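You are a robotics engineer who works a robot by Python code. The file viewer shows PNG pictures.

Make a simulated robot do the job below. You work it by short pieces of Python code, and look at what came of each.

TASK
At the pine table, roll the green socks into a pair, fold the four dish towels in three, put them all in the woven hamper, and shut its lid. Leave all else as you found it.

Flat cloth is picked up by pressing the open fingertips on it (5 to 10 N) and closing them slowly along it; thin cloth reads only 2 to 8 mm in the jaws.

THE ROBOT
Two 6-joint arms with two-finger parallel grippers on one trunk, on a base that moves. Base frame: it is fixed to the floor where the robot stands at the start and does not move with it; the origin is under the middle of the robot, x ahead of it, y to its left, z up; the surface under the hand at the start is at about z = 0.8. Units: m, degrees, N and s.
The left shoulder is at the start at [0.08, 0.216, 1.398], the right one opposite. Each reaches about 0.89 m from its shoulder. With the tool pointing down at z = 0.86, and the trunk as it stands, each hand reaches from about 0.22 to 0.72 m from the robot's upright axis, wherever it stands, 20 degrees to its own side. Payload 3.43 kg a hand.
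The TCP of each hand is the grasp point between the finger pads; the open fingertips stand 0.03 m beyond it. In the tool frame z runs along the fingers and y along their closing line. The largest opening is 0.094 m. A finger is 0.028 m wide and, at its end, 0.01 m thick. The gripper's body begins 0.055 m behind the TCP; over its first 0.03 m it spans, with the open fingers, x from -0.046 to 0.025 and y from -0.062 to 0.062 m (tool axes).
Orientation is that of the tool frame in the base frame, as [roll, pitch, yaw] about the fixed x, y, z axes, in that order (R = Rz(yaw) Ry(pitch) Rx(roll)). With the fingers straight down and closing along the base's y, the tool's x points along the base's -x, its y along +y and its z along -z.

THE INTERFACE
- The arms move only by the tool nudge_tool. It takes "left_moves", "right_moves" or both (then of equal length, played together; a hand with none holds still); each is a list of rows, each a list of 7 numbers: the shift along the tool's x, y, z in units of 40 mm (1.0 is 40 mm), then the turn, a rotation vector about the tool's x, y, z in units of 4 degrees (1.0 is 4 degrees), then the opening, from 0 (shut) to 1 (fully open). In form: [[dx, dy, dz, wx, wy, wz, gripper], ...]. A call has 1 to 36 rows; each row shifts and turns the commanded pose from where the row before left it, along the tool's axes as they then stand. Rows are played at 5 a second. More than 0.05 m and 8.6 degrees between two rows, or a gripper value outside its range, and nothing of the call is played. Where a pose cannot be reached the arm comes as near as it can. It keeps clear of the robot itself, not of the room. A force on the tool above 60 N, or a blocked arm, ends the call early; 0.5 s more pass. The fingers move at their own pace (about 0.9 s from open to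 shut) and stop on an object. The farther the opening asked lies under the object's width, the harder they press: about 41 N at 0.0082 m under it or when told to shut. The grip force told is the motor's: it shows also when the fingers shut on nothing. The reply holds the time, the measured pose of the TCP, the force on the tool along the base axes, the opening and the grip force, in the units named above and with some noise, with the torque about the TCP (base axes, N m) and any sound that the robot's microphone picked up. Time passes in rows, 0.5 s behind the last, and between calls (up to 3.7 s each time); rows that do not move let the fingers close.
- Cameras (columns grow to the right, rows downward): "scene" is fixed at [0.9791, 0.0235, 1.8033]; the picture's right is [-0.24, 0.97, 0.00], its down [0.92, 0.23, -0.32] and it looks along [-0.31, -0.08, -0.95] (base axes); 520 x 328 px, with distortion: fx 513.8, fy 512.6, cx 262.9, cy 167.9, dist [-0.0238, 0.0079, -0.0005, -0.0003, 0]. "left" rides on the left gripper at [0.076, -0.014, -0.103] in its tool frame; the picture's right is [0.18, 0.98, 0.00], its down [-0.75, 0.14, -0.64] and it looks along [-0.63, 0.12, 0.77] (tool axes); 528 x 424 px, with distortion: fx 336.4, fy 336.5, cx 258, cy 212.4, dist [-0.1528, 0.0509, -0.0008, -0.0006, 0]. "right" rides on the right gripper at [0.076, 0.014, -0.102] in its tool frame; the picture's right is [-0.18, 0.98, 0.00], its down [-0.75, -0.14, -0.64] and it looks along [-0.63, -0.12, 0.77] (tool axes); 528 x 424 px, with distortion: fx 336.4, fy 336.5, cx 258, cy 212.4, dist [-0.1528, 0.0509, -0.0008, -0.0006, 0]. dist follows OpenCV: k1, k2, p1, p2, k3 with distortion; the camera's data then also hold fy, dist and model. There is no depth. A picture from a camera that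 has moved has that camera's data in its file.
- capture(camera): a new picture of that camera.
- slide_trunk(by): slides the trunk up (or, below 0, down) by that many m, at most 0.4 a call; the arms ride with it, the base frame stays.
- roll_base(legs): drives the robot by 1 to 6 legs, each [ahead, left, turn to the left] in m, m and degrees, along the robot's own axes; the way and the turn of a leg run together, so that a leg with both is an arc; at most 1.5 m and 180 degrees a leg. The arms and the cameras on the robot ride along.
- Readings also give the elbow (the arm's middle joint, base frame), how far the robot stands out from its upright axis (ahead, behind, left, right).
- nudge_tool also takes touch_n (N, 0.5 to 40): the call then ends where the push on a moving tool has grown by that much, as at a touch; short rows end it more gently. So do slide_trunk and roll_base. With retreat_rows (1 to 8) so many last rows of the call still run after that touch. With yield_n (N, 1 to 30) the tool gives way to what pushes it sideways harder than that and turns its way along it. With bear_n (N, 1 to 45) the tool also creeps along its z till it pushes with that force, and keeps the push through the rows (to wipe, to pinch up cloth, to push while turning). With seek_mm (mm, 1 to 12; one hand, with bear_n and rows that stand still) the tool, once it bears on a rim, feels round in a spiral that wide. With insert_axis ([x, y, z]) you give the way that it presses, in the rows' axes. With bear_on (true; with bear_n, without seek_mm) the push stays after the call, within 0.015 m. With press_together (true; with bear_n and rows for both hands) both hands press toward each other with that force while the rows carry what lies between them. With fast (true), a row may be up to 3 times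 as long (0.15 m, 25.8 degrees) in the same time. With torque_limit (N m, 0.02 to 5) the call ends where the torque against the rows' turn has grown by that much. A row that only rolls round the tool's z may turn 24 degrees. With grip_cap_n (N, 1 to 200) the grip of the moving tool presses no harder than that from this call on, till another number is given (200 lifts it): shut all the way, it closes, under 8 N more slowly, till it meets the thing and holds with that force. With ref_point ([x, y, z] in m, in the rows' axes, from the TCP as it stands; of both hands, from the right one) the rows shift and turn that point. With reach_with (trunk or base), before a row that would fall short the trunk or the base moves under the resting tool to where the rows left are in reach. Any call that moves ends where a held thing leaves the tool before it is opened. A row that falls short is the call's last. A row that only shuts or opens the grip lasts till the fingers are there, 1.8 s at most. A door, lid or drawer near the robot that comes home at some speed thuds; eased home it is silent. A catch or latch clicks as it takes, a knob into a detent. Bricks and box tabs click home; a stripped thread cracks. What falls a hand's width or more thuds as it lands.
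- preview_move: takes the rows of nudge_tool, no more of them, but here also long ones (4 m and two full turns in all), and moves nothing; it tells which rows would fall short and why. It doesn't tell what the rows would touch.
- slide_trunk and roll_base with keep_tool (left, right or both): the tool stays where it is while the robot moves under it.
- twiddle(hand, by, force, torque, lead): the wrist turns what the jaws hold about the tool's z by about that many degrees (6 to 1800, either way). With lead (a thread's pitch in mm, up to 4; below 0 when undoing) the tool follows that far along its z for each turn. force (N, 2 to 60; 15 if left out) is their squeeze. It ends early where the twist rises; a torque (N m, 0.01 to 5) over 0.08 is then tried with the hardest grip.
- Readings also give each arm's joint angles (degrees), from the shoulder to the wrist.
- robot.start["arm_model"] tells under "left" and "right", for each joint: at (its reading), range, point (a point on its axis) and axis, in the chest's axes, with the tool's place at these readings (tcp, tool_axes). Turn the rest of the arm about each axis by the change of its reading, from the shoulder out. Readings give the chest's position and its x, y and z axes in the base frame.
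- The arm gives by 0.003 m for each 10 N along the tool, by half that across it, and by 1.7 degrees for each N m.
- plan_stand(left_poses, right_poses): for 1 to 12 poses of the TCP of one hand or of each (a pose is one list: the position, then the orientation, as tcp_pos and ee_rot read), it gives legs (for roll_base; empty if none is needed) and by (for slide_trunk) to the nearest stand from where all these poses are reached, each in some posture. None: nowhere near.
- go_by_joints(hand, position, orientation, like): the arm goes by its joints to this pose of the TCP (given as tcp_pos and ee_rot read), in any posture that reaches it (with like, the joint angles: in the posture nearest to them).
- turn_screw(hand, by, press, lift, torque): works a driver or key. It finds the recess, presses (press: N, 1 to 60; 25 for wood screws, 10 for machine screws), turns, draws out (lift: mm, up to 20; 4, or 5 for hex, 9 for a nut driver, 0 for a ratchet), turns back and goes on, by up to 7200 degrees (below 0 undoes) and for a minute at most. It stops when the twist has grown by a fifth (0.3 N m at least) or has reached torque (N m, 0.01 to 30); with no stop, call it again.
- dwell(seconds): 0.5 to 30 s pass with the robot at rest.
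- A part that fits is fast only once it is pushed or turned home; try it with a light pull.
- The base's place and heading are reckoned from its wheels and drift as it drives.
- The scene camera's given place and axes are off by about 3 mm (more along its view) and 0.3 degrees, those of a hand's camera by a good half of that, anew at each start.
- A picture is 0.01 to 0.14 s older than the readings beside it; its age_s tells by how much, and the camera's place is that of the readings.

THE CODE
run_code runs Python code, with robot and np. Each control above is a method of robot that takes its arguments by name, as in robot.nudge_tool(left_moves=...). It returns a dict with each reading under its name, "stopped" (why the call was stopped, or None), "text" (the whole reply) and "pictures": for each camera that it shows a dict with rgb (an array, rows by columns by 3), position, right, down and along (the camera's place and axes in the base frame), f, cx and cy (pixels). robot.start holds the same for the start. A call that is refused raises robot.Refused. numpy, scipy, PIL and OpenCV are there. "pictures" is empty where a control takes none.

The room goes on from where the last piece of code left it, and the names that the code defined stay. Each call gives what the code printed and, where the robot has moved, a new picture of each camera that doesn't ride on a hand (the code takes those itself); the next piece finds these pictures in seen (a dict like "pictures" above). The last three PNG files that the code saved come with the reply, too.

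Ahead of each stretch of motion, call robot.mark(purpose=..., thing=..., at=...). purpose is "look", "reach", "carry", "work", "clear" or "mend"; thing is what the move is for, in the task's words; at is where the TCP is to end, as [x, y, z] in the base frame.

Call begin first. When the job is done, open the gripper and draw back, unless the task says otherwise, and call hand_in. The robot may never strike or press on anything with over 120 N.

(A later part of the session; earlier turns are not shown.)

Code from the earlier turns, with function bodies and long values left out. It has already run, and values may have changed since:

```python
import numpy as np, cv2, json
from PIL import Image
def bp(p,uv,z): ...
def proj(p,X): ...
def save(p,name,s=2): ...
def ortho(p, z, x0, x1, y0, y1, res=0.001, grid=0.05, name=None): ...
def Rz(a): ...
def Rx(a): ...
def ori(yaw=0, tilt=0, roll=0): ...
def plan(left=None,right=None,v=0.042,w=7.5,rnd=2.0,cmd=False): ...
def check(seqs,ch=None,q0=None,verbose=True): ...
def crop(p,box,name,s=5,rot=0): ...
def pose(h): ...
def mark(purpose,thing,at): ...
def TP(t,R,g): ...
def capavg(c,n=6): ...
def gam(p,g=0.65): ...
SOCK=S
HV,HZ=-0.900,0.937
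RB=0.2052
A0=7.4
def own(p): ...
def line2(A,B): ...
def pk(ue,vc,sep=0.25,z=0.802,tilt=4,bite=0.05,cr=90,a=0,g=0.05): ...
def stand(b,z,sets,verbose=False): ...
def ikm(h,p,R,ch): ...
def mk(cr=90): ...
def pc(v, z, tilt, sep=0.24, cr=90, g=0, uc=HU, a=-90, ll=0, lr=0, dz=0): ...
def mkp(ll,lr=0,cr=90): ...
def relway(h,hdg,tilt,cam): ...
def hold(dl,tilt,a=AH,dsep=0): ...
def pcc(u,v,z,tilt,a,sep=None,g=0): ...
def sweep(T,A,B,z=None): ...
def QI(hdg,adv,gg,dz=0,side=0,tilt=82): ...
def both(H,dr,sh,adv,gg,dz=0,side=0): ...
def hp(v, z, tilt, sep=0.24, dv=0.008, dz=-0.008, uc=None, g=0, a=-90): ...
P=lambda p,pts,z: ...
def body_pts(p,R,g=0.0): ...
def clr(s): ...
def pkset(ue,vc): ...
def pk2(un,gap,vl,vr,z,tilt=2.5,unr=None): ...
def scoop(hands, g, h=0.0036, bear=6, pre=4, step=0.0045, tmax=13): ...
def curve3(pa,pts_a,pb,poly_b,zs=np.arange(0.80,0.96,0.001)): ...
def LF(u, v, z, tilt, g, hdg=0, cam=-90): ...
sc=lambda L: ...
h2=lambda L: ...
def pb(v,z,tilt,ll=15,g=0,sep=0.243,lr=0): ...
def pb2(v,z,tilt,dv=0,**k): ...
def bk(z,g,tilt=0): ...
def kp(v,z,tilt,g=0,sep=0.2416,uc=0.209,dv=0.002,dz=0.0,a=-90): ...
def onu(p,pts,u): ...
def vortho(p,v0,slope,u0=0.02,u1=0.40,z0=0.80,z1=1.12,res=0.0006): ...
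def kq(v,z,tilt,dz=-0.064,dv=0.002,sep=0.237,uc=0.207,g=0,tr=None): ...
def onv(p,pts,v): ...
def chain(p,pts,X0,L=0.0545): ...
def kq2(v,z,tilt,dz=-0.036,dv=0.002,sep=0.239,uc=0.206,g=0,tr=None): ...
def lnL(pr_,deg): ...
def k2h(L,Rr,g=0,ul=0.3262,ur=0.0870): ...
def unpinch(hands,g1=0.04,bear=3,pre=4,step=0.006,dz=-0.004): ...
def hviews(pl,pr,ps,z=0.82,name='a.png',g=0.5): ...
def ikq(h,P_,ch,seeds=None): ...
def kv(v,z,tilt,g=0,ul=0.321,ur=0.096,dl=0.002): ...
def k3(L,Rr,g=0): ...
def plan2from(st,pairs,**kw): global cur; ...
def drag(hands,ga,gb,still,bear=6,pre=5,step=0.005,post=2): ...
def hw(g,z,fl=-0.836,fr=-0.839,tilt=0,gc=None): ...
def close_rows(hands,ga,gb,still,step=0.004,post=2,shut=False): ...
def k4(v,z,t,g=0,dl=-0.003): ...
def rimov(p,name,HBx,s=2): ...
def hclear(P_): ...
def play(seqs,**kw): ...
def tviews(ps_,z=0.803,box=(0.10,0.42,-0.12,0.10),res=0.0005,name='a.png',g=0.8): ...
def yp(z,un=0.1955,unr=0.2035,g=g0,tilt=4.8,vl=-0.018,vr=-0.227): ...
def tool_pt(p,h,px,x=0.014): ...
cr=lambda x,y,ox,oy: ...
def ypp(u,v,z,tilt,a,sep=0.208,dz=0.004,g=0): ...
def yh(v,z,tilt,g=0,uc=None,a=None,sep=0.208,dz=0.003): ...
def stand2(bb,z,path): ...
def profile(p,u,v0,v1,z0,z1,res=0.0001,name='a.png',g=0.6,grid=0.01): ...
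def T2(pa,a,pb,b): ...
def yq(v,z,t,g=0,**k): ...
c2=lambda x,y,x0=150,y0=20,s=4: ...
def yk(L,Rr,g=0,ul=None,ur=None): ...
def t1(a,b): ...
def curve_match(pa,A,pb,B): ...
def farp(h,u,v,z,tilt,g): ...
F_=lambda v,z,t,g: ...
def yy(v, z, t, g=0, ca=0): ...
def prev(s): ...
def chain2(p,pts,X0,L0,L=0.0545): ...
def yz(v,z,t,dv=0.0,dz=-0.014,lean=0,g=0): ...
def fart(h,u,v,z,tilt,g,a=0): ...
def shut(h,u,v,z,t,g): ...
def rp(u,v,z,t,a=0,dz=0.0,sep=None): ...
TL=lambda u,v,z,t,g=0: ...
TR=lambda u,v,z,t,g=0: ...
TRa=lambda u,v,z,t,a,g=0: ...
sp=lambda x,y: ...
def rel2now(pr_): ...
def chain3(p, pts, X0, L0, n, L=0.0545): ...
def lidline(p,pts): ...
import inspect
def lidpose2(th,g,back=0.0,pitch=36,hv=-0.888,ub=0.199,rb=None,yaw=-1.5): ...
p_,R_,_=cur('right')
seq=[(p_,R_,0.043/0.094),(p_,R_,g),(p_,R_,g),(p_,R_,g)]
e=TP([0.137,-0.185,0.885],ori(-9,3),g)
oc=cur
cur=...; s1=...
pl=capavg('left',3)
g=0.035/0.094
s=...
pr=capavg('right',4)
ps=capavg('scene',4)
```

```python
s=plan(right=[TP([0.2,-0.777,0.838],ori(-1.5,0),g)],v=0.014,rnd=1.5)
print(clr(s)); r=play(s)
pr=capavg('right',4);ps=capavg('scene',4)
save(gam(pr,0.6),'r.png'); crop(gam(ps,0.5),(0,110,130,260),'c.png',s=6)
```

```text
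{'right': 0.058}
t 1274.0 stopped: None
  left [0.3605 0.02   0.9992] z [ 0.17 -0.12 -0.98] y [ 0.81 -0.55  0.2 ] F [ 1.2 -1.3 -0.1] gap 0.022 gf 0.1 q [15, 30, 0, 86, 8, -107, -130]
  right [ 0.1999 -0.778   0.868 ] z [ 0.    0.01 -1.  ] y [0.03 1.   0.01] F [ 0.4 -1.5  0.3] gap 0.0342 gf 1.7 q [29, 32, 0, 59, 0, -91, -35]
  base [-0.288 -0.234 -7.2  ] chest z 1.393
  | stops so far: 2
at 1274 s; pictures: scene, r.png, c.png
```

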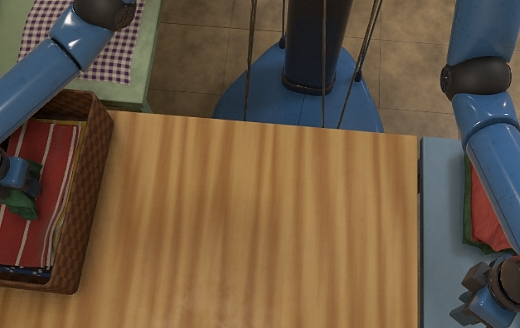

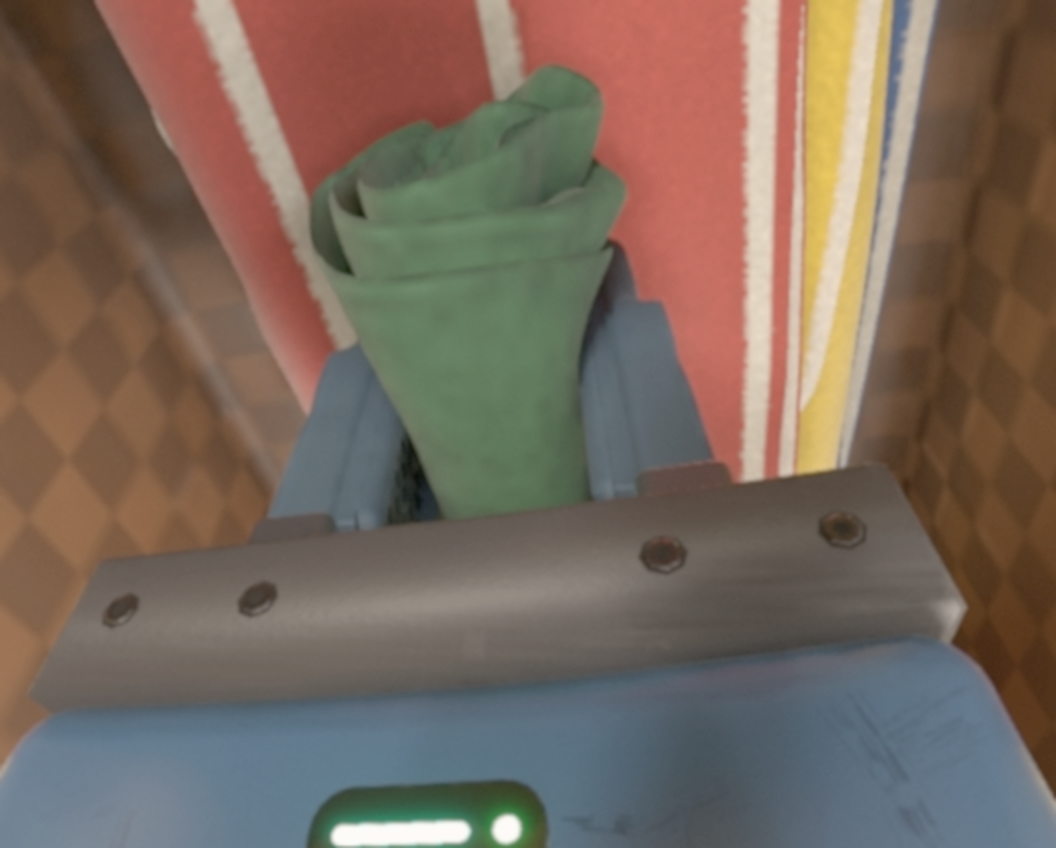

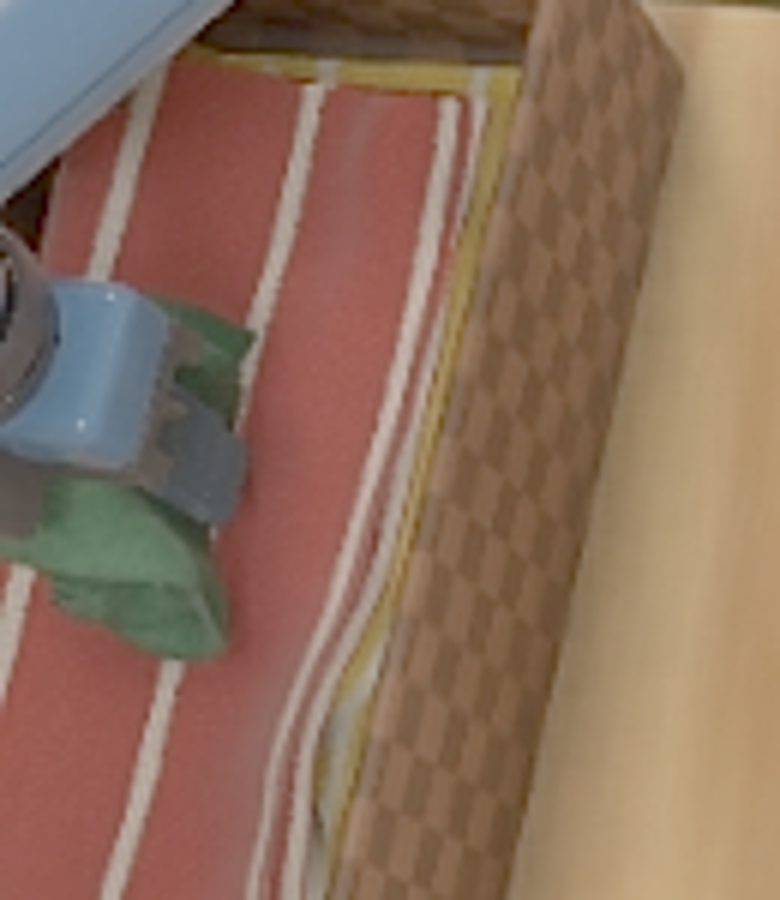

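```python
R_=ori(-1.5,0)
gs=[0.038,0.044,0.051,0.059,0.067,0.075,0.083,0.09,0.092,0.092]; zs=[0.835,0.834,0.834,0.834,0.835,0.836,0.837,0.838,0.838,0.838]
s={'right':[TP([0.2,-0.777,z],R_,g_/0.094) for z,g_ in zip(zs,gs)]}
print(clr(s)); mark('clear','green socks',[0.2,-0.777,1.0]); r=play(s)
pr=capavg('right',4);ps=capavg('scene',4)
save(gam(pr,0.6),'r.png'); crop(gam(ps,0.5),(0,110,130,260),'c.png',s=6)
```

```text
{'right': 0.047}
t 1276.1 stopped: None
  left [0.3605 0.0201 0.9992] z [ 0.17 -0.12 -0.98] y [ 0.81 -0.55  0.2 ] F [ 1.3 -1.3 -0.2] gap 0.022 gf 0.1 q [15, 30, 0, 86, 8, -107, -130]
  right [ 0.2003 -0.7766  0.8674] z [-0.01 -0.01 -1.  ] y [ 0.03  1.   -0.01] F [-0.9 -0.6 -1. ] gap 0.0902 gf 0.1 q [29, 32, 0, 59, 0, -91, -34]
  base [-0.288 -0.234 -7.2  ] chest z 1.393
  | stops so far: 2
at 1276 s; pictures: scene, r.png, c.png
```

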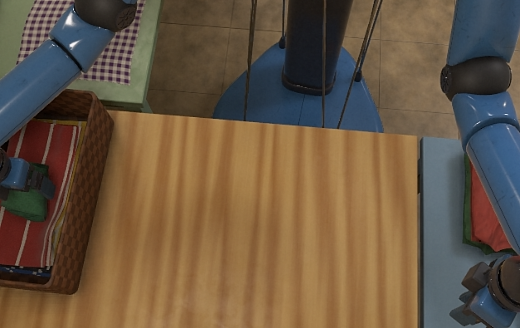

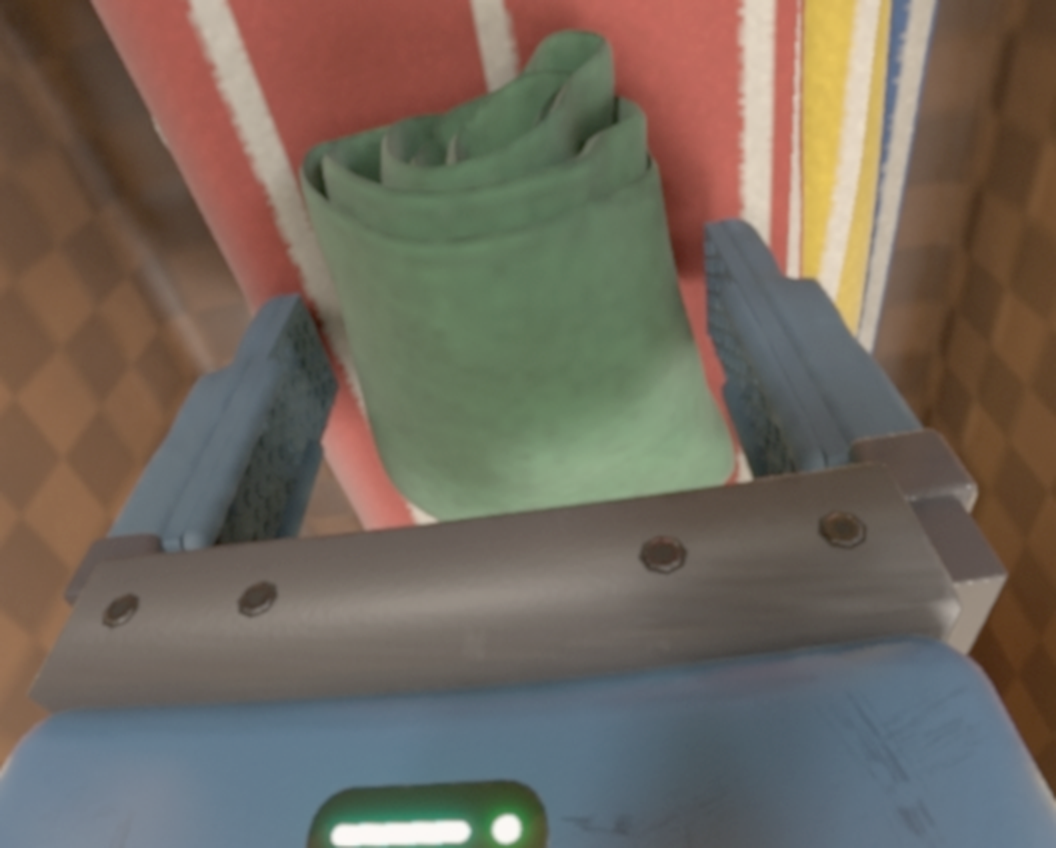

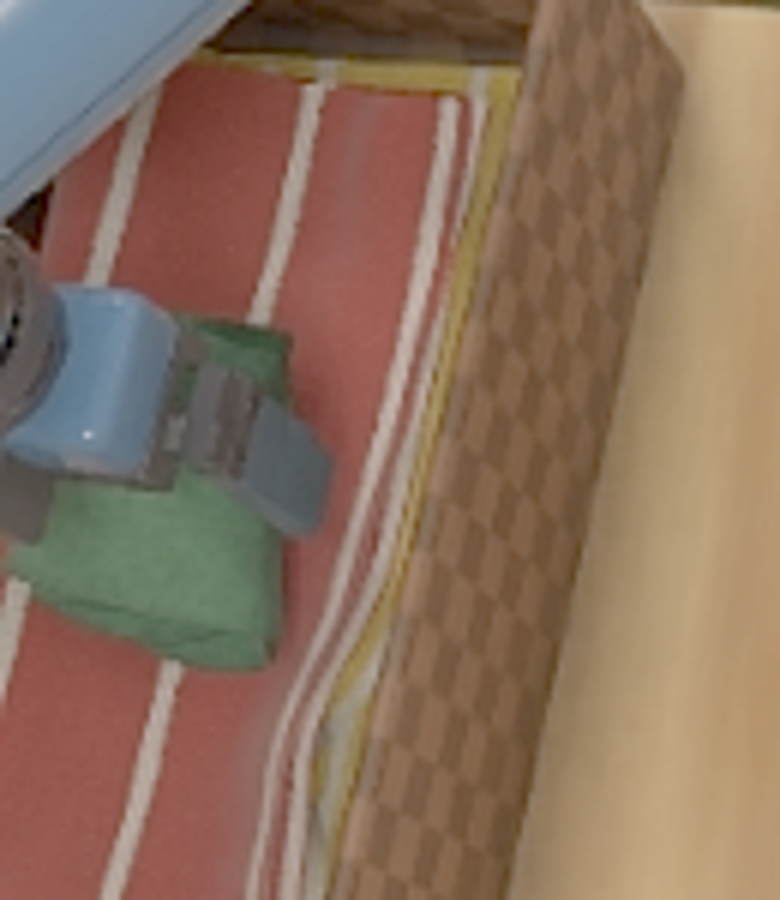

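```python
def lidclr(P_,th=98,hv=-0.888):
    # distance of points from the open lid's slab
    a=np.radians(th); d=P_-np.array([0.2,hv,0.933]); d=d@Rz(-1.5)
    s_=d[:,1]*np.cos(a)+d[:,2]*np.sin(a); n_=-d[:,1]*np.sin(a)+d[:,2]*np.cos(a)
    return float(np.sqrt(np.maximum(np.abs(d[:,0])-0.19,0)**2+np.maximum(np.maximum(s_-0.25,-s_),0)**2+np.maximum(np.abs(n_)-0.006,0)**2).min())
gL=0.027/0.094
wp=[TP([0.2,-0.777,0.905],ori(-1.5,2),0.98),TP([0.195,-0.785,1.0],ori(-1.5,19),0.7),TP([0.175,-0.805,1.15],ori(-3,40),gL),TP([0.16,-0.85,1.245],ori(-3,52),gL),TP([0.15,-0.95,1.25],Rx(15)@ori(-3,48),gL),lidpose2(98,gL,0.11,pitch=42)]
s=plan(right=wp,v=0.035,rnd=2)
o=check(s); print(prev(s),clr(s)); print([round(lidclr(body_pts(p,R,g*0.094)),3) for p,R,g in s['right']])
print(o['right'][0][::3].round())
for pit in (36,42,48):
    print(pit,[(lambda q,e:(int(q[3]),int(q[5]),round(float(e),3)))(*ikq('right',lidpose2(th,0.2,pitch=pit),None)) for th in (98,85,70,55,40,20,0)])
```

```text
right 19 rows; worst err 0.0000 at 12 qmin [  29.   26.    0.   59.   -0. -112.  -36.] qmax [ 63.  59.   0. 115.  54. -92. -26.] end [  63.   59.    0.   59.   54. -112.  -34.]
every row is in reach {'right': -0.078}
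[0.045, 0.046, 0.047, 0.048, 0.054, 0.06, 0.065, 0.065, 0.065, 0.063, 0.065, 0.059, 0.057, 0.053, 0.054, 0.059, 0.044, 0.03, 0.026]
[[  29.   32.    0.   61.   -0.  -92.  -35.]
 [  32.   28.    0.   83.    5. -105.  -36.]
 [  38.   26.    0.  103.   18. -109.  -34.]
 [  45.   30.    0.  114.   31. -112.  -29.]
 [  54.   38.    0.  112.   45. -110.  -26.]
 [  61.   52.    0.   83.   52. -111.  -28.]
 [  63.   59.    0.   59.   54. -112.  -34.]]
36 [(50, -104, 0.0), (71, -108, 0.0), (87, -110, 0.0), (100, -109, 0.0), (108, -106, 0.0), (112, -96, 0.0), (107, -84, 0.0)]
42 [(55, -101, 0.0), (75, -104, 0.0), (90, -106, 0.0), (102, -104, 0.0), (110, -100, 0.0), (113, -90, 0.0), (108, -77, 0.0)]
48 [(60, -97, 0.0), (78, -100, 0.0), (93, -100, 0.0), (104, -99, 0.0), (111, -94, 0.0), (114, -83, 0.0), (108, -71, 0.0)]
at 1276 s; pictures: scene
```

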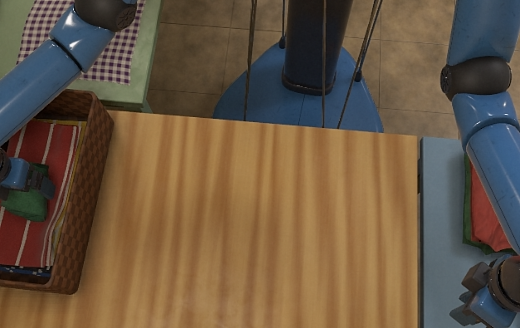

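```python
wp=[TP([0.2,-0.777,0.905],ori(-1.5,2),0.98),TP([0.195,-0.785,1.0],ori(-1.5,19),0.7),TP([0.175,-0.805,1.15],ori(-3,40),gL),TP([0.16,-0.85,1.245],ori(-3,52),gL),TP([0.15,-0.955,1.253],Rx(15)@ori(-3,48),gL),lidpose2(98,gL,0.125,pitch=42)]
s=plan(right=wp,v=0.035,rnd=2)
o=check(s); print(prev(s)); c_=[round(lidclr(body_pts(p,R,g*0.094)),3) for p,R,g in s['right']]; print(c_); assert min(c_)>0.03
mark('reach','hamper lid handle',lidpose2(98,gL)[0])
r=play(s)
prH=capavg('right',6);ps=capavg('scene',6)
save(gam(prH,0.7),'r.png'); crop(gam(ps,0.5),(0,80,130,300),'c.png',s=5)
```

```text
right 19 rows; worst err 0.0000 at 12 qmin [  29.   26.    0.   58.   -0. -113.  -36.] qmax [ 64.  60.   0. 115.  54. -92. -26.] end [  64.   60.    0.   58.   54. -113.  -34.]
every row is in reach
[0.045, 0.046, 0.047, 0.048, 0.054, 0.06, 0.065, 0.065, 0.065, 0.063, 0.065, 0.059, 0.057, 0.053, 0.057, 0.062, 0.052, 0.04, 0.037]
t 1280.4 stopped: None
  left [0.3605 0.0202 0.9992] z [ 0.17 -0.12 -0.98] y [ 0.81 -0.55  0.2 ] F [ 1.2 -1.3 -0.2] gap 0.022 gf 0.1 q [15, 30, 0, 86, 8, -107, -130]
  right [ 0.1041 -0.9869  1.2261] z [ 0.68  0.33 -0.66] y [0.03 0.88 0.47] F [2.7 0.6 0.2] gap 0.0412 gf 0.0 q [64, 60, 0, 58, 54, -113, -34]
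  base [-0.288 -0.234 -7.2  ] chest z 1.393
  | stops so far: 2
at 1281 s; pictures: scene, r.png, c.png
```

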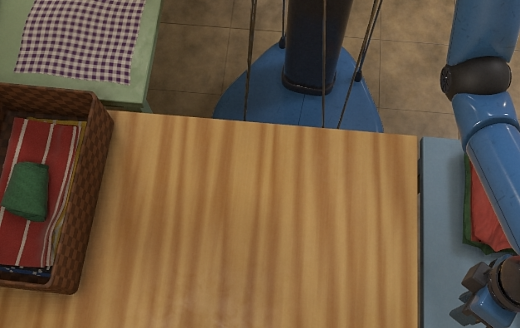

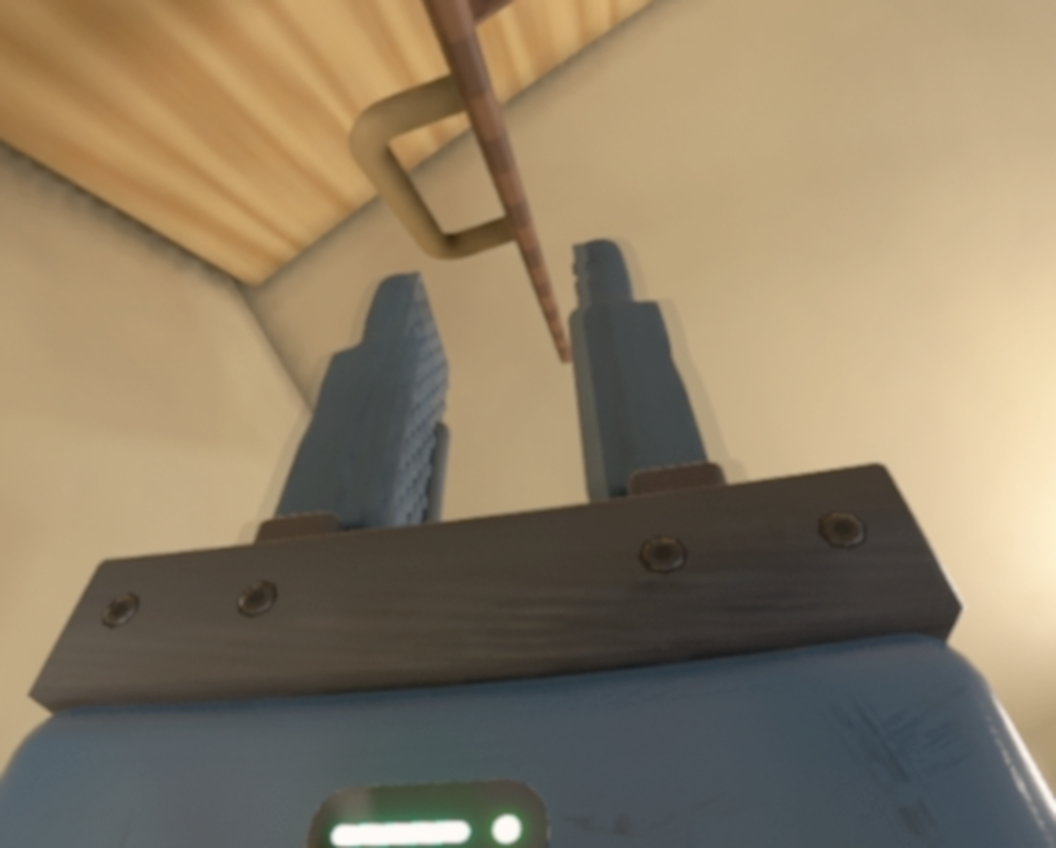

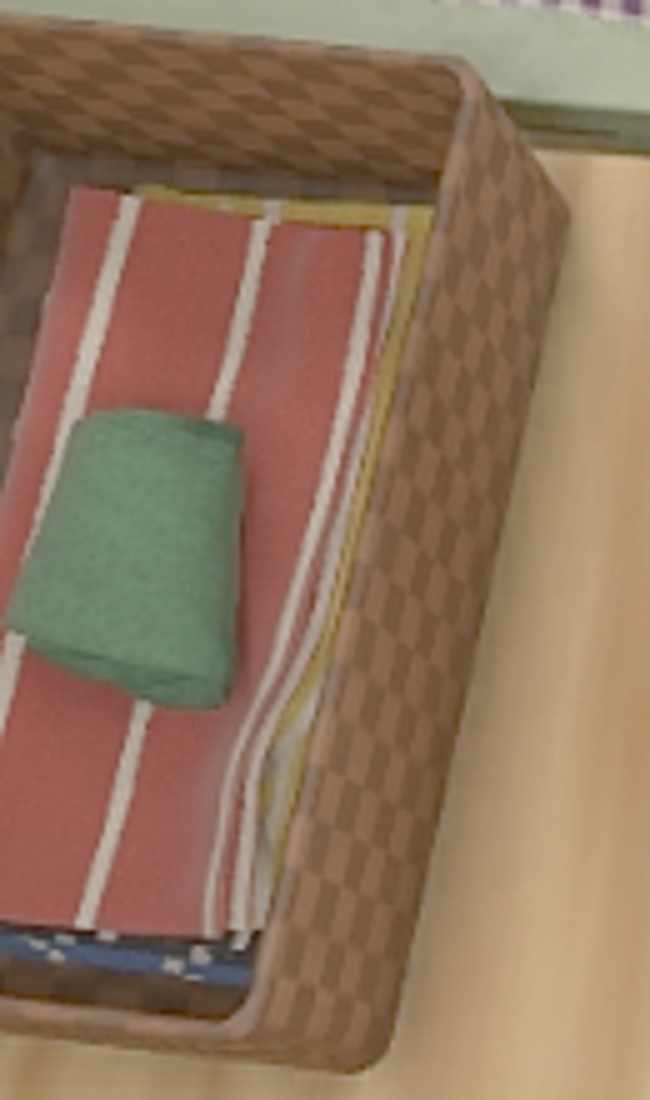

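```python
print(HV,HZ,RB,A0)
print('old far end',P(SOCK,[(78,408),(92,413),(88,330)],0.963))
prH=capavg('right',6)
im=Image.fromarray(gam(prH,0.7)['rgb']).resize((528*4,424*4),Image.BICUBIC); 
from PIL import ImageDraw
d=ImageDraw.Draw(im)
def dl(A,B,c):
    pts=[np.ravel(proj(prH,A+(B-A)*t))*4+1.5 for t in np.linspace(0,1,12)]; d.line([tuple(x) for x in pts],fill=c,width=1)
def lp(u,rad,n,th=98,hv=-0.888):
    a=np.radians(th); return np.array([0.199,hv,HZ])+Rz(-1.5)@np.array([u,rad*np.cos(a)-n*np.sin(a),rad*np.sin(a)+n*np.cos(a)])
r0=RB*np.cos(np.radians(A0)); n0=RB*np.sin(np.radians(A0))
dl(lp(-0.05,r0,n0),lp(0.05,r0,n0),'red'); dl(lp(-0.05,r0,0),lp(-0.05,r0,n0),'red'); dl(lp(0.05,r0,0),lp(0.05,r0,n0),'red')
dl(lp(-0.12,0.24,-0.004),lp(0.186,0.24,-0.004),'blue')
im.crop((600,0,1400,800)).save('a.png')
for nm,px in (('near corner',(372,128)),('far corner',(447,244))):
    print(nm,[onu(prH,(px[0]/2,px[1]/2),u) for u in ((0.14,0.15,0.16) if nm[0]=='n' else (0.24,0.25,0.26))])
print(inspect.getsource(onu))
```

```text
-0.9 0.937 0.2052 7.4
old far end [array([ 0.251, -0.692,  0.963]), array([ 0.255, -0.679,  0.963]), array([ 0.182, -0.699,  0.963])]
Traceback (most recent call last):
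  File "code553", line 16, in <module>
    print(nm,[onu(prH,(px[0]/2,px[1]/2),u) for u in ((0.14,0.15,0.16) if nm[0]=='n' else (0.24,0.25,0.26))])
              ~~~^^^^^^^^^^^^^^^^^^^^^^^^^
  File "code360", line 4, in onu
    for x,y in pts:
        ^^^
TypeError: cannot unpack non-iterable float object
at 1281 s; pictures: a.png
```

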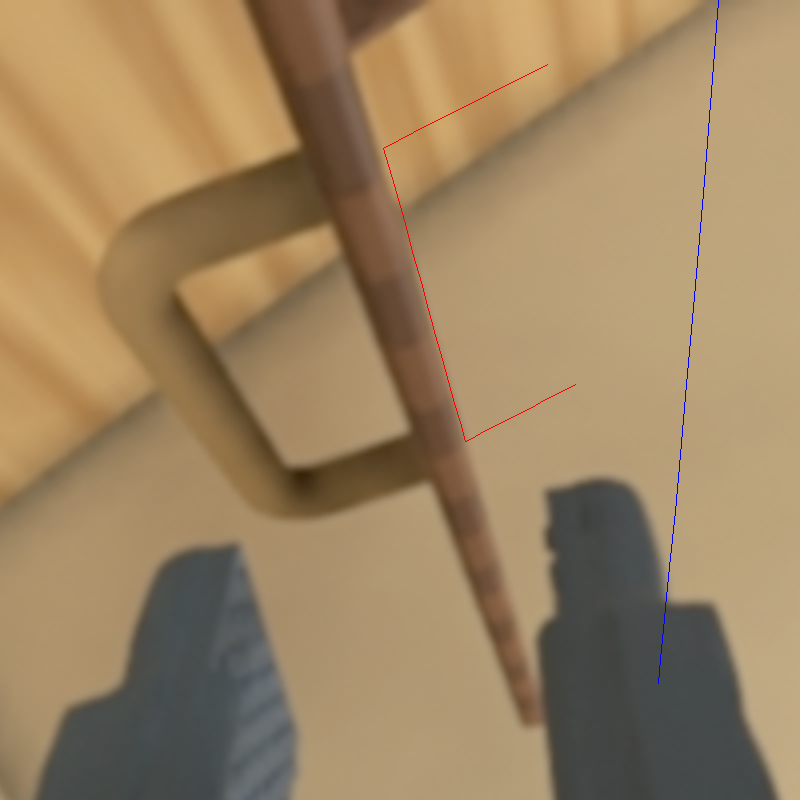

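```python
print(prH['position'])
def q4(x,y): return ((x+600)/2,y/2)
near=q4(145,250); far=q4(295,492)
for u in (0.135,0.145,0.155): print('near',onu(prH,[near],u))
for u in (0.245,0.255,0.265): print('far',onu(prH,[far],u))
print('far lid corner',[onu(prH,[q4(532,722)],u) for u in (0.375,0.385,0.395)])
def ray(p,px):
    X=bp(p,(px[0]/2,px[1]/2),p['position'][2]-0.1)[0]-p['position']; return X/np.linalg.norm(X)
r1=ray(prH,q4(292,20)); r2=ray(prH,q4(532,722)); n=np.cross(r1,r2); n/=np.linalg.norm(n); print('lid edge plane n',n,'angle',np.degrees(np.arctan2(-n[1],n[2])))
r1=ray(prH,near); r2=ray(prH,far); n2=np.cross(r1,r2); n2/=np.linalg.norm(n2); print('bar plane n',n2)
print('table corner',P(prH,[(255,285)],0.8005),'far edge',P(prH,[(655,2),(540,82),(350,215)],0.8005),'right edge',P(prH,[(2,143),(130,218)],0.8005))
```

```text
[-0.0205 -0.9819  1.2542]
near [[ 0.135 -0.978  1.135]]
near [[ 0.145 -0.977  1.127]]
near [[ 0.155 -0.977  1.12 ]]
far [[ 0.245 -0.979  1.123]]
far [[ 0.255 -0.979  1.118]]
far [[ 0.265 -0.979  1.113]]
far lid corner [array([[ 0.375, -0.961,  1.165]]), array([[ 0.385, -0.96 ,  1.163]]), array([[ 0.395, -0.96 ,  1.16 ]])]
lid edge plane n [-0.0162 -0.9549 -0.2964] angle 107.24568835653811
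bar plane n [-0.0239 -0.9975 -0.0672]
table corner [array([ 0.674, -1.187,  0.8  ])] far edge [array([ 0.685, -0.603,  0.8  ]), array([ 0.687, -0.772,  0.8  ]), array([ 0.679, -1.047,  0.8  ])] right edge [array([ 0.327, -1.193,  0.8  ]), array([ 0.463, -1.194,  0.8  ])]
at 1281 s; pictures: none, as the robot has not moved
```

```python
print(pr['position'])
ortho(gam(pr,0.45),0.809,0.10,0.40,-0.94,-0.62,res=0.0004,grid=0.02,name='a.png')
def lidpose3(th,g,back=0.0,pitch=40,hv=-0.893,ub=0.195,rb=0.2035,yaw=-1.3,k=0.33):
    a=np.radians(th+A0)
    b=np.array([ub,hv,HZ])+Rz(yaw)@np.array([0,rb*np.cos(a),rb*np.sin(a)])
    R=Rz(yaw)@Rx(max(0,th-15)*k)@ori(0,pitch)
    return (b-(0.012+back)*R[:,2],R,g)
Pp=lidpose3(107.3,gL); print(Pp[0]+0.012*Pp[1][:,2])
for pit in (40,46,52):
  for k in (0.33,0.4):
    print(pit,k,[(lambda q,e:(int(q[3]),int(q[5]),round(float(e),3)))(*ikq('right',lidpose3(th,0.2,bk,pitch=pit,k=k),None)) for th,bk in ((107.3,0.06),(107.3,0),(85,0),(55,0),(20,0),(0,0))])
```

```text
[ 0.1252 -0.7599  0.9701]
[ 0.1931 -0.978   1.1219]
40 0.33 [(27, -100, 0.0), (25, -95, 0.0), (72, -106, 0.0), (101, -106, 0.0), (113, -92, 0.0), (108, -80, 0.0)]
40 0.4 [(12, -97, 0.01), (12, -92, 0.008), (68, -106, 0.0), (99, -107, 0.0), (112, -92, 0.0), (108, -80, 0.0)]
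46 0.33 [(40, -101, 0.0), (37, -94, 0.0), (76, -101, 0.0), (103, -101, 0.0), (114, -86, 0.0), (108, -74, 0.0)]
46 0.4 [(21, -98, 0.0), (20, -92, 0.0), (72, -102, 0.0), (101, -101, 0.0), (113, -86, 0.0), (108, -74, 0.0)]
52 0.33 [(49, -98, 0.0), (44, -92, 0.0), (79, -97, 0.0), (104, -95, 0.0), (114, -79, 0.0), (108, -67, 0.0)]
52 0.4 [(38, -98, 0.0), (35, -92, 0.0), (76, -98, 0.0), (103, -96, 0.0), (114, -79, 0.0), (108, -67, 0.0)]
at 1281 s; pictures: a.png
```

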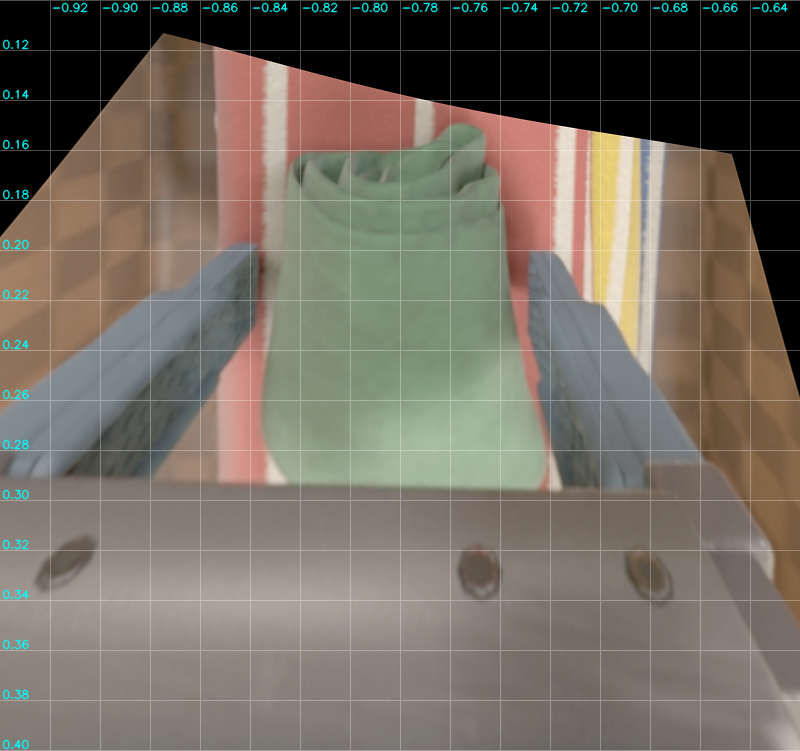

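```python
LK=dict(pitch=46,hv=-0.8905,ub=0.202,rb=0.2037,yaw=-1.3,k=0.34)
gL=0.027/0.094
s=plan(right=[lidpose3(108,gL,0.085,**LK),lidpose3(108,gL,0.045,**LK)],v=0.02,rnd=1.5)
check(s); print(prev(s)); c_=[round(lidclr(body_pts(p,R,g*0.094),107.5,-0.8905),3) for p,R,g in s['right']]; print(c_)
assert min(c_)>0.008
r=play(s)
prH2=capavg('right',6); save(gam(prH2,0.7),'r.png')
```

```text
right 7 rows; worst err 0.0000 at 3 qmin [  61.   60.    0.   36.   54. -112.  -44.] qmax [ 64.  64.   0.  57.  55. -98. -35.] end [ 61.  63.   0.  36.  54. -98. -44.]
every row is in reach
[0.031, 0.021, 0.009, 0.001, 0.001, 0.0, 0.0]
Traceback (most recent call last):
  File "code556", line 5, in <module>
    assert min(c_)>0.008
           ^^^^^^^^^^^^^
AssertionError
at 1281 s; pictures: scene
```

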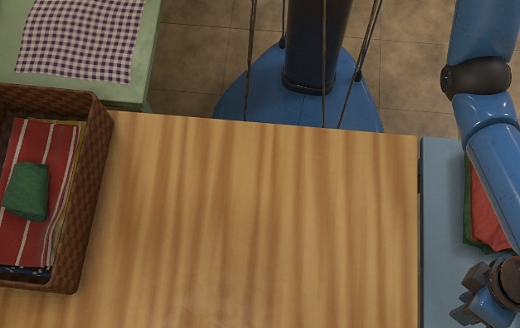

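```python
def lidc(P_,th,hv=-0.8905):
    a=np.radians(th); d=(P_-np.array([0.202,hv,HZ]))@Rz(-1.3)
    s_=d[:,1]*np.cos(a)+d[:,2]*np.sin(a); n_=-d[:,1]*np.sin(a)+d[:,2]*np.cos(a)
    return float(np.sqrt(np.maximum(np.abs(d[:,0])-0.19,0)**2+np.maximum(np.maximum(s_-0.24,-s_),0)**2+np.maximum(np.abs(n_+0.008)-0.005,0)**2).min())
def lp(u,rad,n,th=108,hv=-0.8905):
    a=np.radians(th); return np.array([0.202,hv,HZ])+Rz(-1.3)@np.array([u,rad*np.cos(a)-n*np.sin(a),rad*np.sin(a)+n*np.cos(a)])
def lidov(p,th,name,box=(600,0,1400,800),hv=-0.8905,rb=0.2037):
    im=Image.fromarray(gam(p,0.7)['rgb']).resize((528*4,424*4),Image.BICUBIC); d=ImageDraw.Draw(im)
    def dl(A,B,c):
        pts=[np.ravel(proj(p,A+(B-A)*t))*4+1.5 for t in np.linspace(0,1,12)]; d.line([tuple(x) for x in pts],fill=c,width=1)
    r0=rb*np.cos(np.radians(A0)); n0=rb*np.sin(np.radians(A0)); L=lambda u,r_,n:lp(u,r_,n,th,hv)
    dl(L(-0.052,r0,n0),L(0.052,r0,n0),'red'); dl(L(-0.052,r0,-0.003),L(-0.052,r0,n0),'red'); dl(L(0.052,r0,-0.003),L(0.052,r0,n0),'red')
    for n in (-0.003,-0.013): dl(L(-0.09,0.236,n),L(0.186,0.236,n),'blue')
    im.crop(box).save(name)
lidov(prH,108,'a.png')
def lp3(th,g,back,out=0.0):
    p,R,g=lidpose3(th,g,back,**LK); return (p-out*R[:,1],R,g)
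gL=0.026/0.094
s=plan(right=[lp3(108,gL,0.085,0.004),lp3(108,gL,0.045,0.002)],v=0.02,rnd=1.5)
print([round(lidc(body_pts(p,R,g*0.094),108),3) for p,R,g in s['right']], round(lidc(body_pts(*lp3(108,gL,0.004,0.002)[:2],0.026),108),4))
```

```text
[0.037, 0.026, 0.015, 0.013, 0.013, 0.009, 0.008] 0.0012
at 1281 s; pictures: a.png
```

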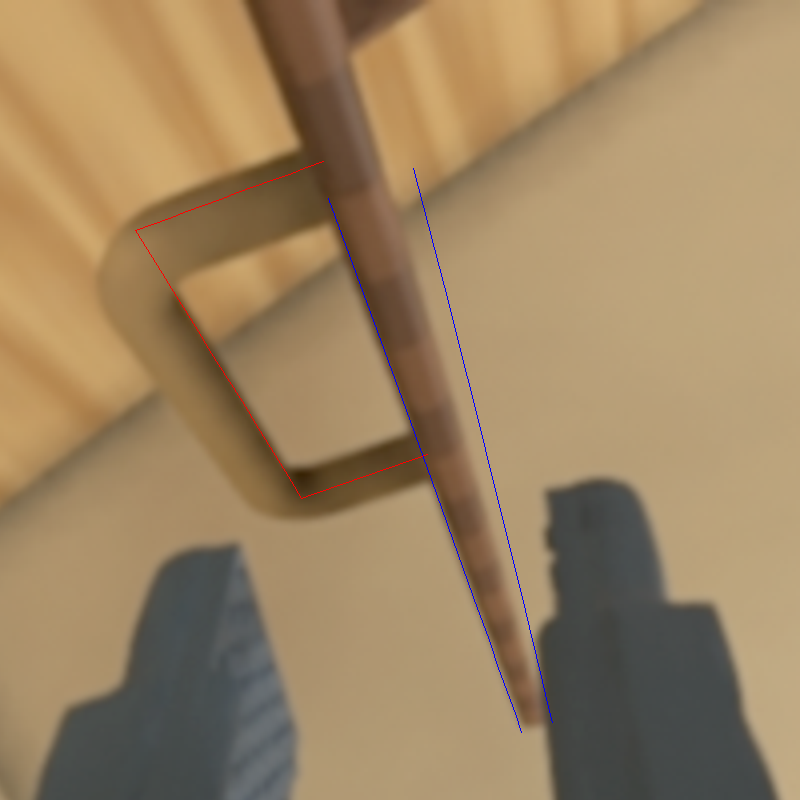

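```python
s=plan(right=[lp3(108.5,gL,0.085,0.004),lp3(108.5,gL,0.045,0.002)],v=0.018,rnd=1.5)
check(s); r=play(s)
prH2=capavg('right',6); lidov(prH2,108.5,'a.png',box=(500,0,1500,1000)); save(gam(prH2,0.7),'r.png')
```

```text
right 8 rows; worst err 0.0000 at 4 qmin [  61.   60.    0.   33.   54. -112.  -46.] qmax [ 64.  66.   0.  57.  55. -97. -35.] end [ 61.  64.   0.  33.  54. -97. -46.]
t 1283.0 stopped: None
  left [0.3604 0.02   0.9993] z [ 0.17 -0.12 -0.98] y [ 0.81 -0.55  0.2 ] F [ 1.2 -1.3 -0.2] gap 0.022 gf 0.1 q [15, 30, 0, 86, 8, -107, -130]
  right [ 0.1597 -1.0013  1.1524] z [ 0.73  0.35 -0.59] y [0.01 0.85 0.52] F [-0.4  1.  -0.2] gap 0.0261 gf 0.0 q [61, 65, 0, 32, 54, -97, -46]
  base [-0.288 -0.234 -7.2  ] chest z 1.393
  | stops so far: 2
at 1283 s; pictures: scene, a.png, r.png
```

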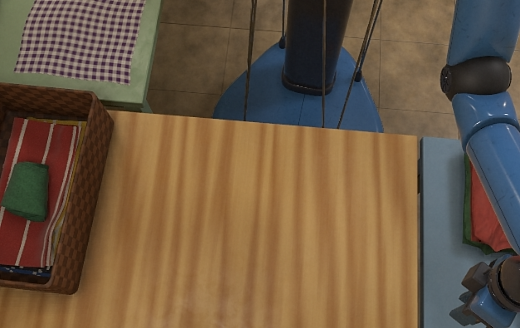

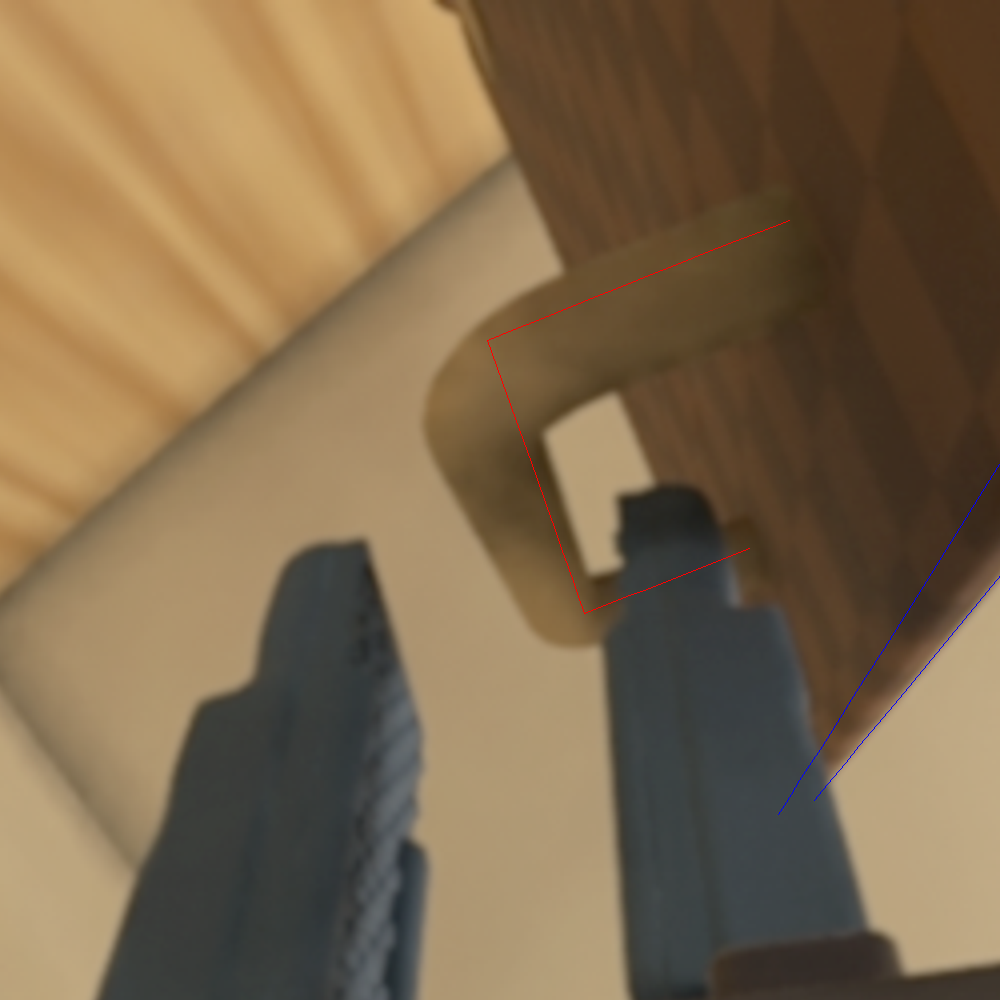

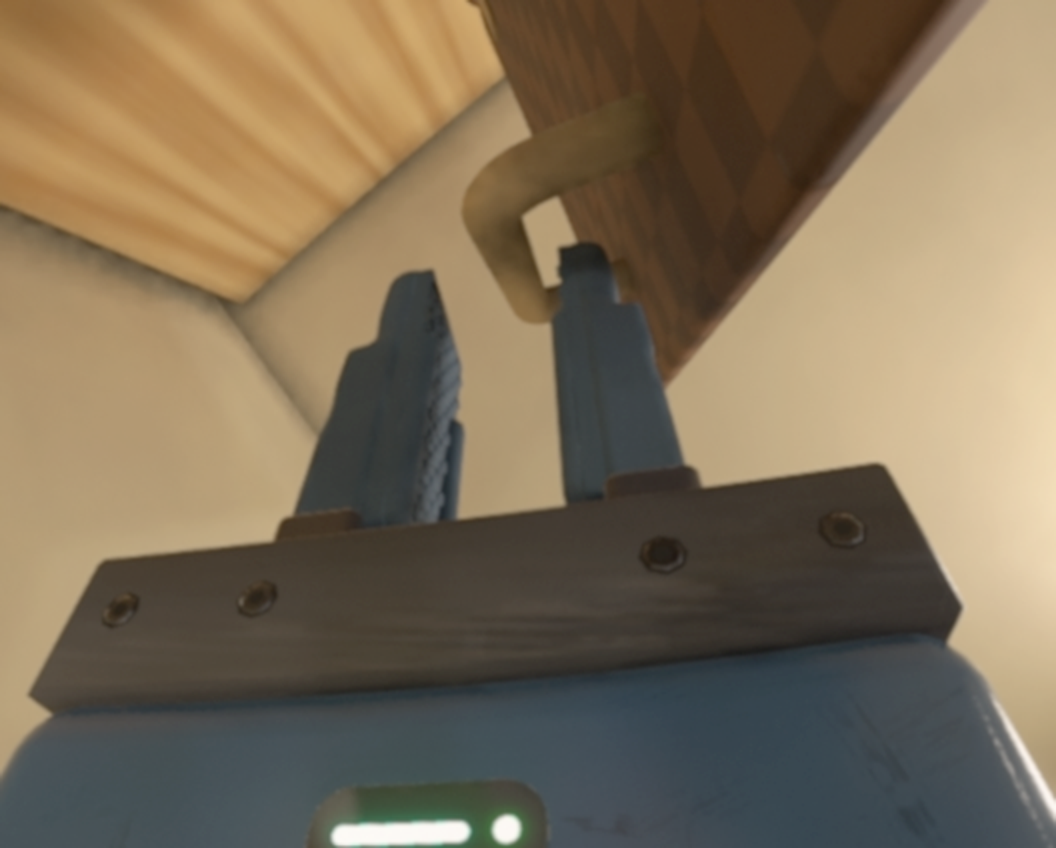

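```python
a=T2(prH,((142+600)/2,258/2),prH2,((490+500)/2,388/2)); b_=T2(prH,((292+600)/2,490/2),prH2,((578+500)/2,611/2)); print(a,b_)
# planes through the bar's mid-line in both pictures
def pln(p,p1,p2):
    n=np.cross(ray(p,p1),ray(p,p2)); n/=np.linalg.norm(n); return n,n@p['position']
n1,d1=pln(prH,((160+600)/2,330/2),((262+600)/2,465/2)); n2,d2=pln(prH2,((492+500)/2,455/2),((560+500)/2,590/2))
for u in (0.17,0.2,0.23):
    x=np.linalg.solve([n1[1:],n2[1:]],[d1-n1[0]*u,d2-n2[0]*u]); print(u,x.round(4))
Pp=lidpose3(108.5,gL,0,**LK); print('model',Pp[0]+0.012*Pp[1][:,2])
p_,R_=pose('right'); 
for X in (a[0],b_[0],(a[0]+b_[0])/2): print(((X-p_)@R_).round(4))
```

```text
(array([ 0.1559, -0.979 ,  1.1203]), array([0.001, 0.001])) (array([ 0.25  , -0.9804,  1.1198]), array([0.0008, 0.0008]))
0.17 [-0.9824  1.1194]
0.2 [-0.9821  1.1184]
0.23 [-0.9818  1.1175]
model [ 0.2    -0.9795  1.1202]
[0.0309 0.0022 0.0241]
[-0.034   0.0019  0.0922]
[-0.0015  0.0021  0.0581]
at 1283 s; pictures: none, as the robot has not moved
```

```python
s=plan(right=[lp3(108.7,gL,0.004,0.001)],v=0.012,rnd=1)
e=s['right'][-1]
s['right']+= [(e[0],e[1],gL)]+[(e[0],e[1],0.0)]*6
check(s); r=play(s,grip_cap_n=10)
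prH3=capavg('right',4); lidov(prH3,108.7,'a.png',box=(500,0,1500,1000))
```

```text
right 12 rows; worst err 0.0000 at 3 qmin [ 58.  64.   0.  30.  54. -97. -47.] qmax [ 61.  65.   0.  32.  54. -93. -46.] end [ 58.  64.   0.  30.  54. -93. -47.]
t 1286.6 stopped: None
  left [0.3603 0.0208 0.9992] z [ 0.17 -0.12 -0.98] y [ 0.81 -0.55  0.2 ] F [ 1.2 -2.  -0.5] gap 0.022 gf 0.0 q [15, 30, 0, 86, 8, -107, -130]
  right [ 0.188  -0.9853  1.1301] z [ 0.73  0.35 -0.59] y [0.02 0.85 0.53] F [-2.   1.8 -0.3] gap 0.0165 gf 6.4 q [58, 63, 0, 31, 54, -93, -46]
  base [-0.288 -0.234 -7.2  ] chest z 1.393
  | stops so far: 2
at 1287 s; pictures: scene, a.png
```

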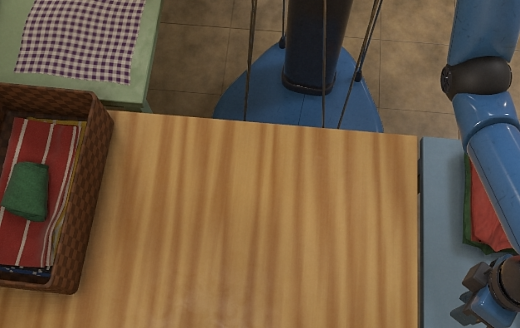

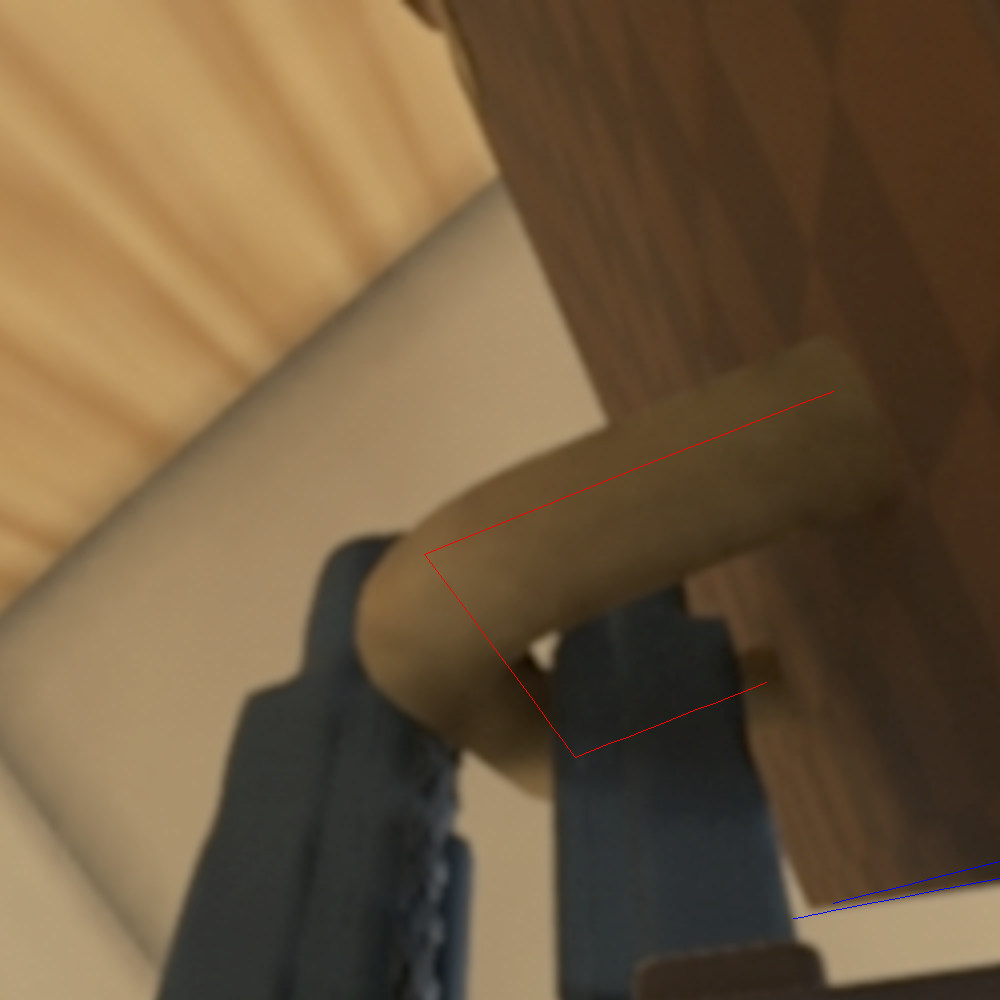

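```python
LK['ub']=0.2005
def arc(t0,t1,n,e0=True,e1=True):
    x=np.linspace(0,1,n+1)[1:]
    w=np.minimum(1,np.minimum((np.arange(n)+0.7)/2.5 if e0 else 1,(n-np.arange(n)-0.3)/2.5 if e1 else 1)); c=np.cumsum(w)/w.sum()
    return [lp3(t0+(t1-t0)*k,0.0,0.004,0.001*max(0,(t0+(t1-t0)*k-60)/48.7)) for k in c]
s={'right':arc(108.7,50,14)}
check(s); print(prev(s))
mark('work','hamper lid',lp3(0,0,0.004)[0])
psA=capavg('scene',4)
r=play(s)
pr=capavg('right',4); ps=capavg('scene',4)
lidov(pr,50,'a.png',box=(0,0,2112,1200))
Image.fromarray(np.hstack([gam(psA,0.6)['rgb'][70:310,:130],gam(ps,0.6)['rgb'][70:310,:130]])).resize((1040,960),Image.BICUBIC).save('c.png')
```

```text
right 14 rows; worst err 0.0000 at 2 qmin [  44.   25.    0.   35.   41. -103.  -45.] qmax [ 58.  62.   0. 106.  54. -94. -26.] end [  44.   25.    0.  106.   41. -100.  -26.]
every row is in reach
t 1289.7 stopped: None
  left [0.3601 0.0209 0.9992] z [ 0.17 -0.12 -0.98] y [ 0.81 -0.55  0.21] F [ 0.9 -0.9 -0.7] gap 0.022 gf 0.0 q [15, 30, 0, 86, 8, -107, -130]
  right [ 0.191  -0.7823  1.1218] z [ 0.73  0.13 -0.68] y [0.02 0.98 0.21] F [-0.7  2.   2.8] gap 0.0165 gf 7.3 q [45, 25, 0, 106, 41, -100, -26]
  base [-0.288 -0.234 -7.2  ] chest z 1.393
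  | stops so far: 2
at 1290 s; pictures: scene, c.png
```

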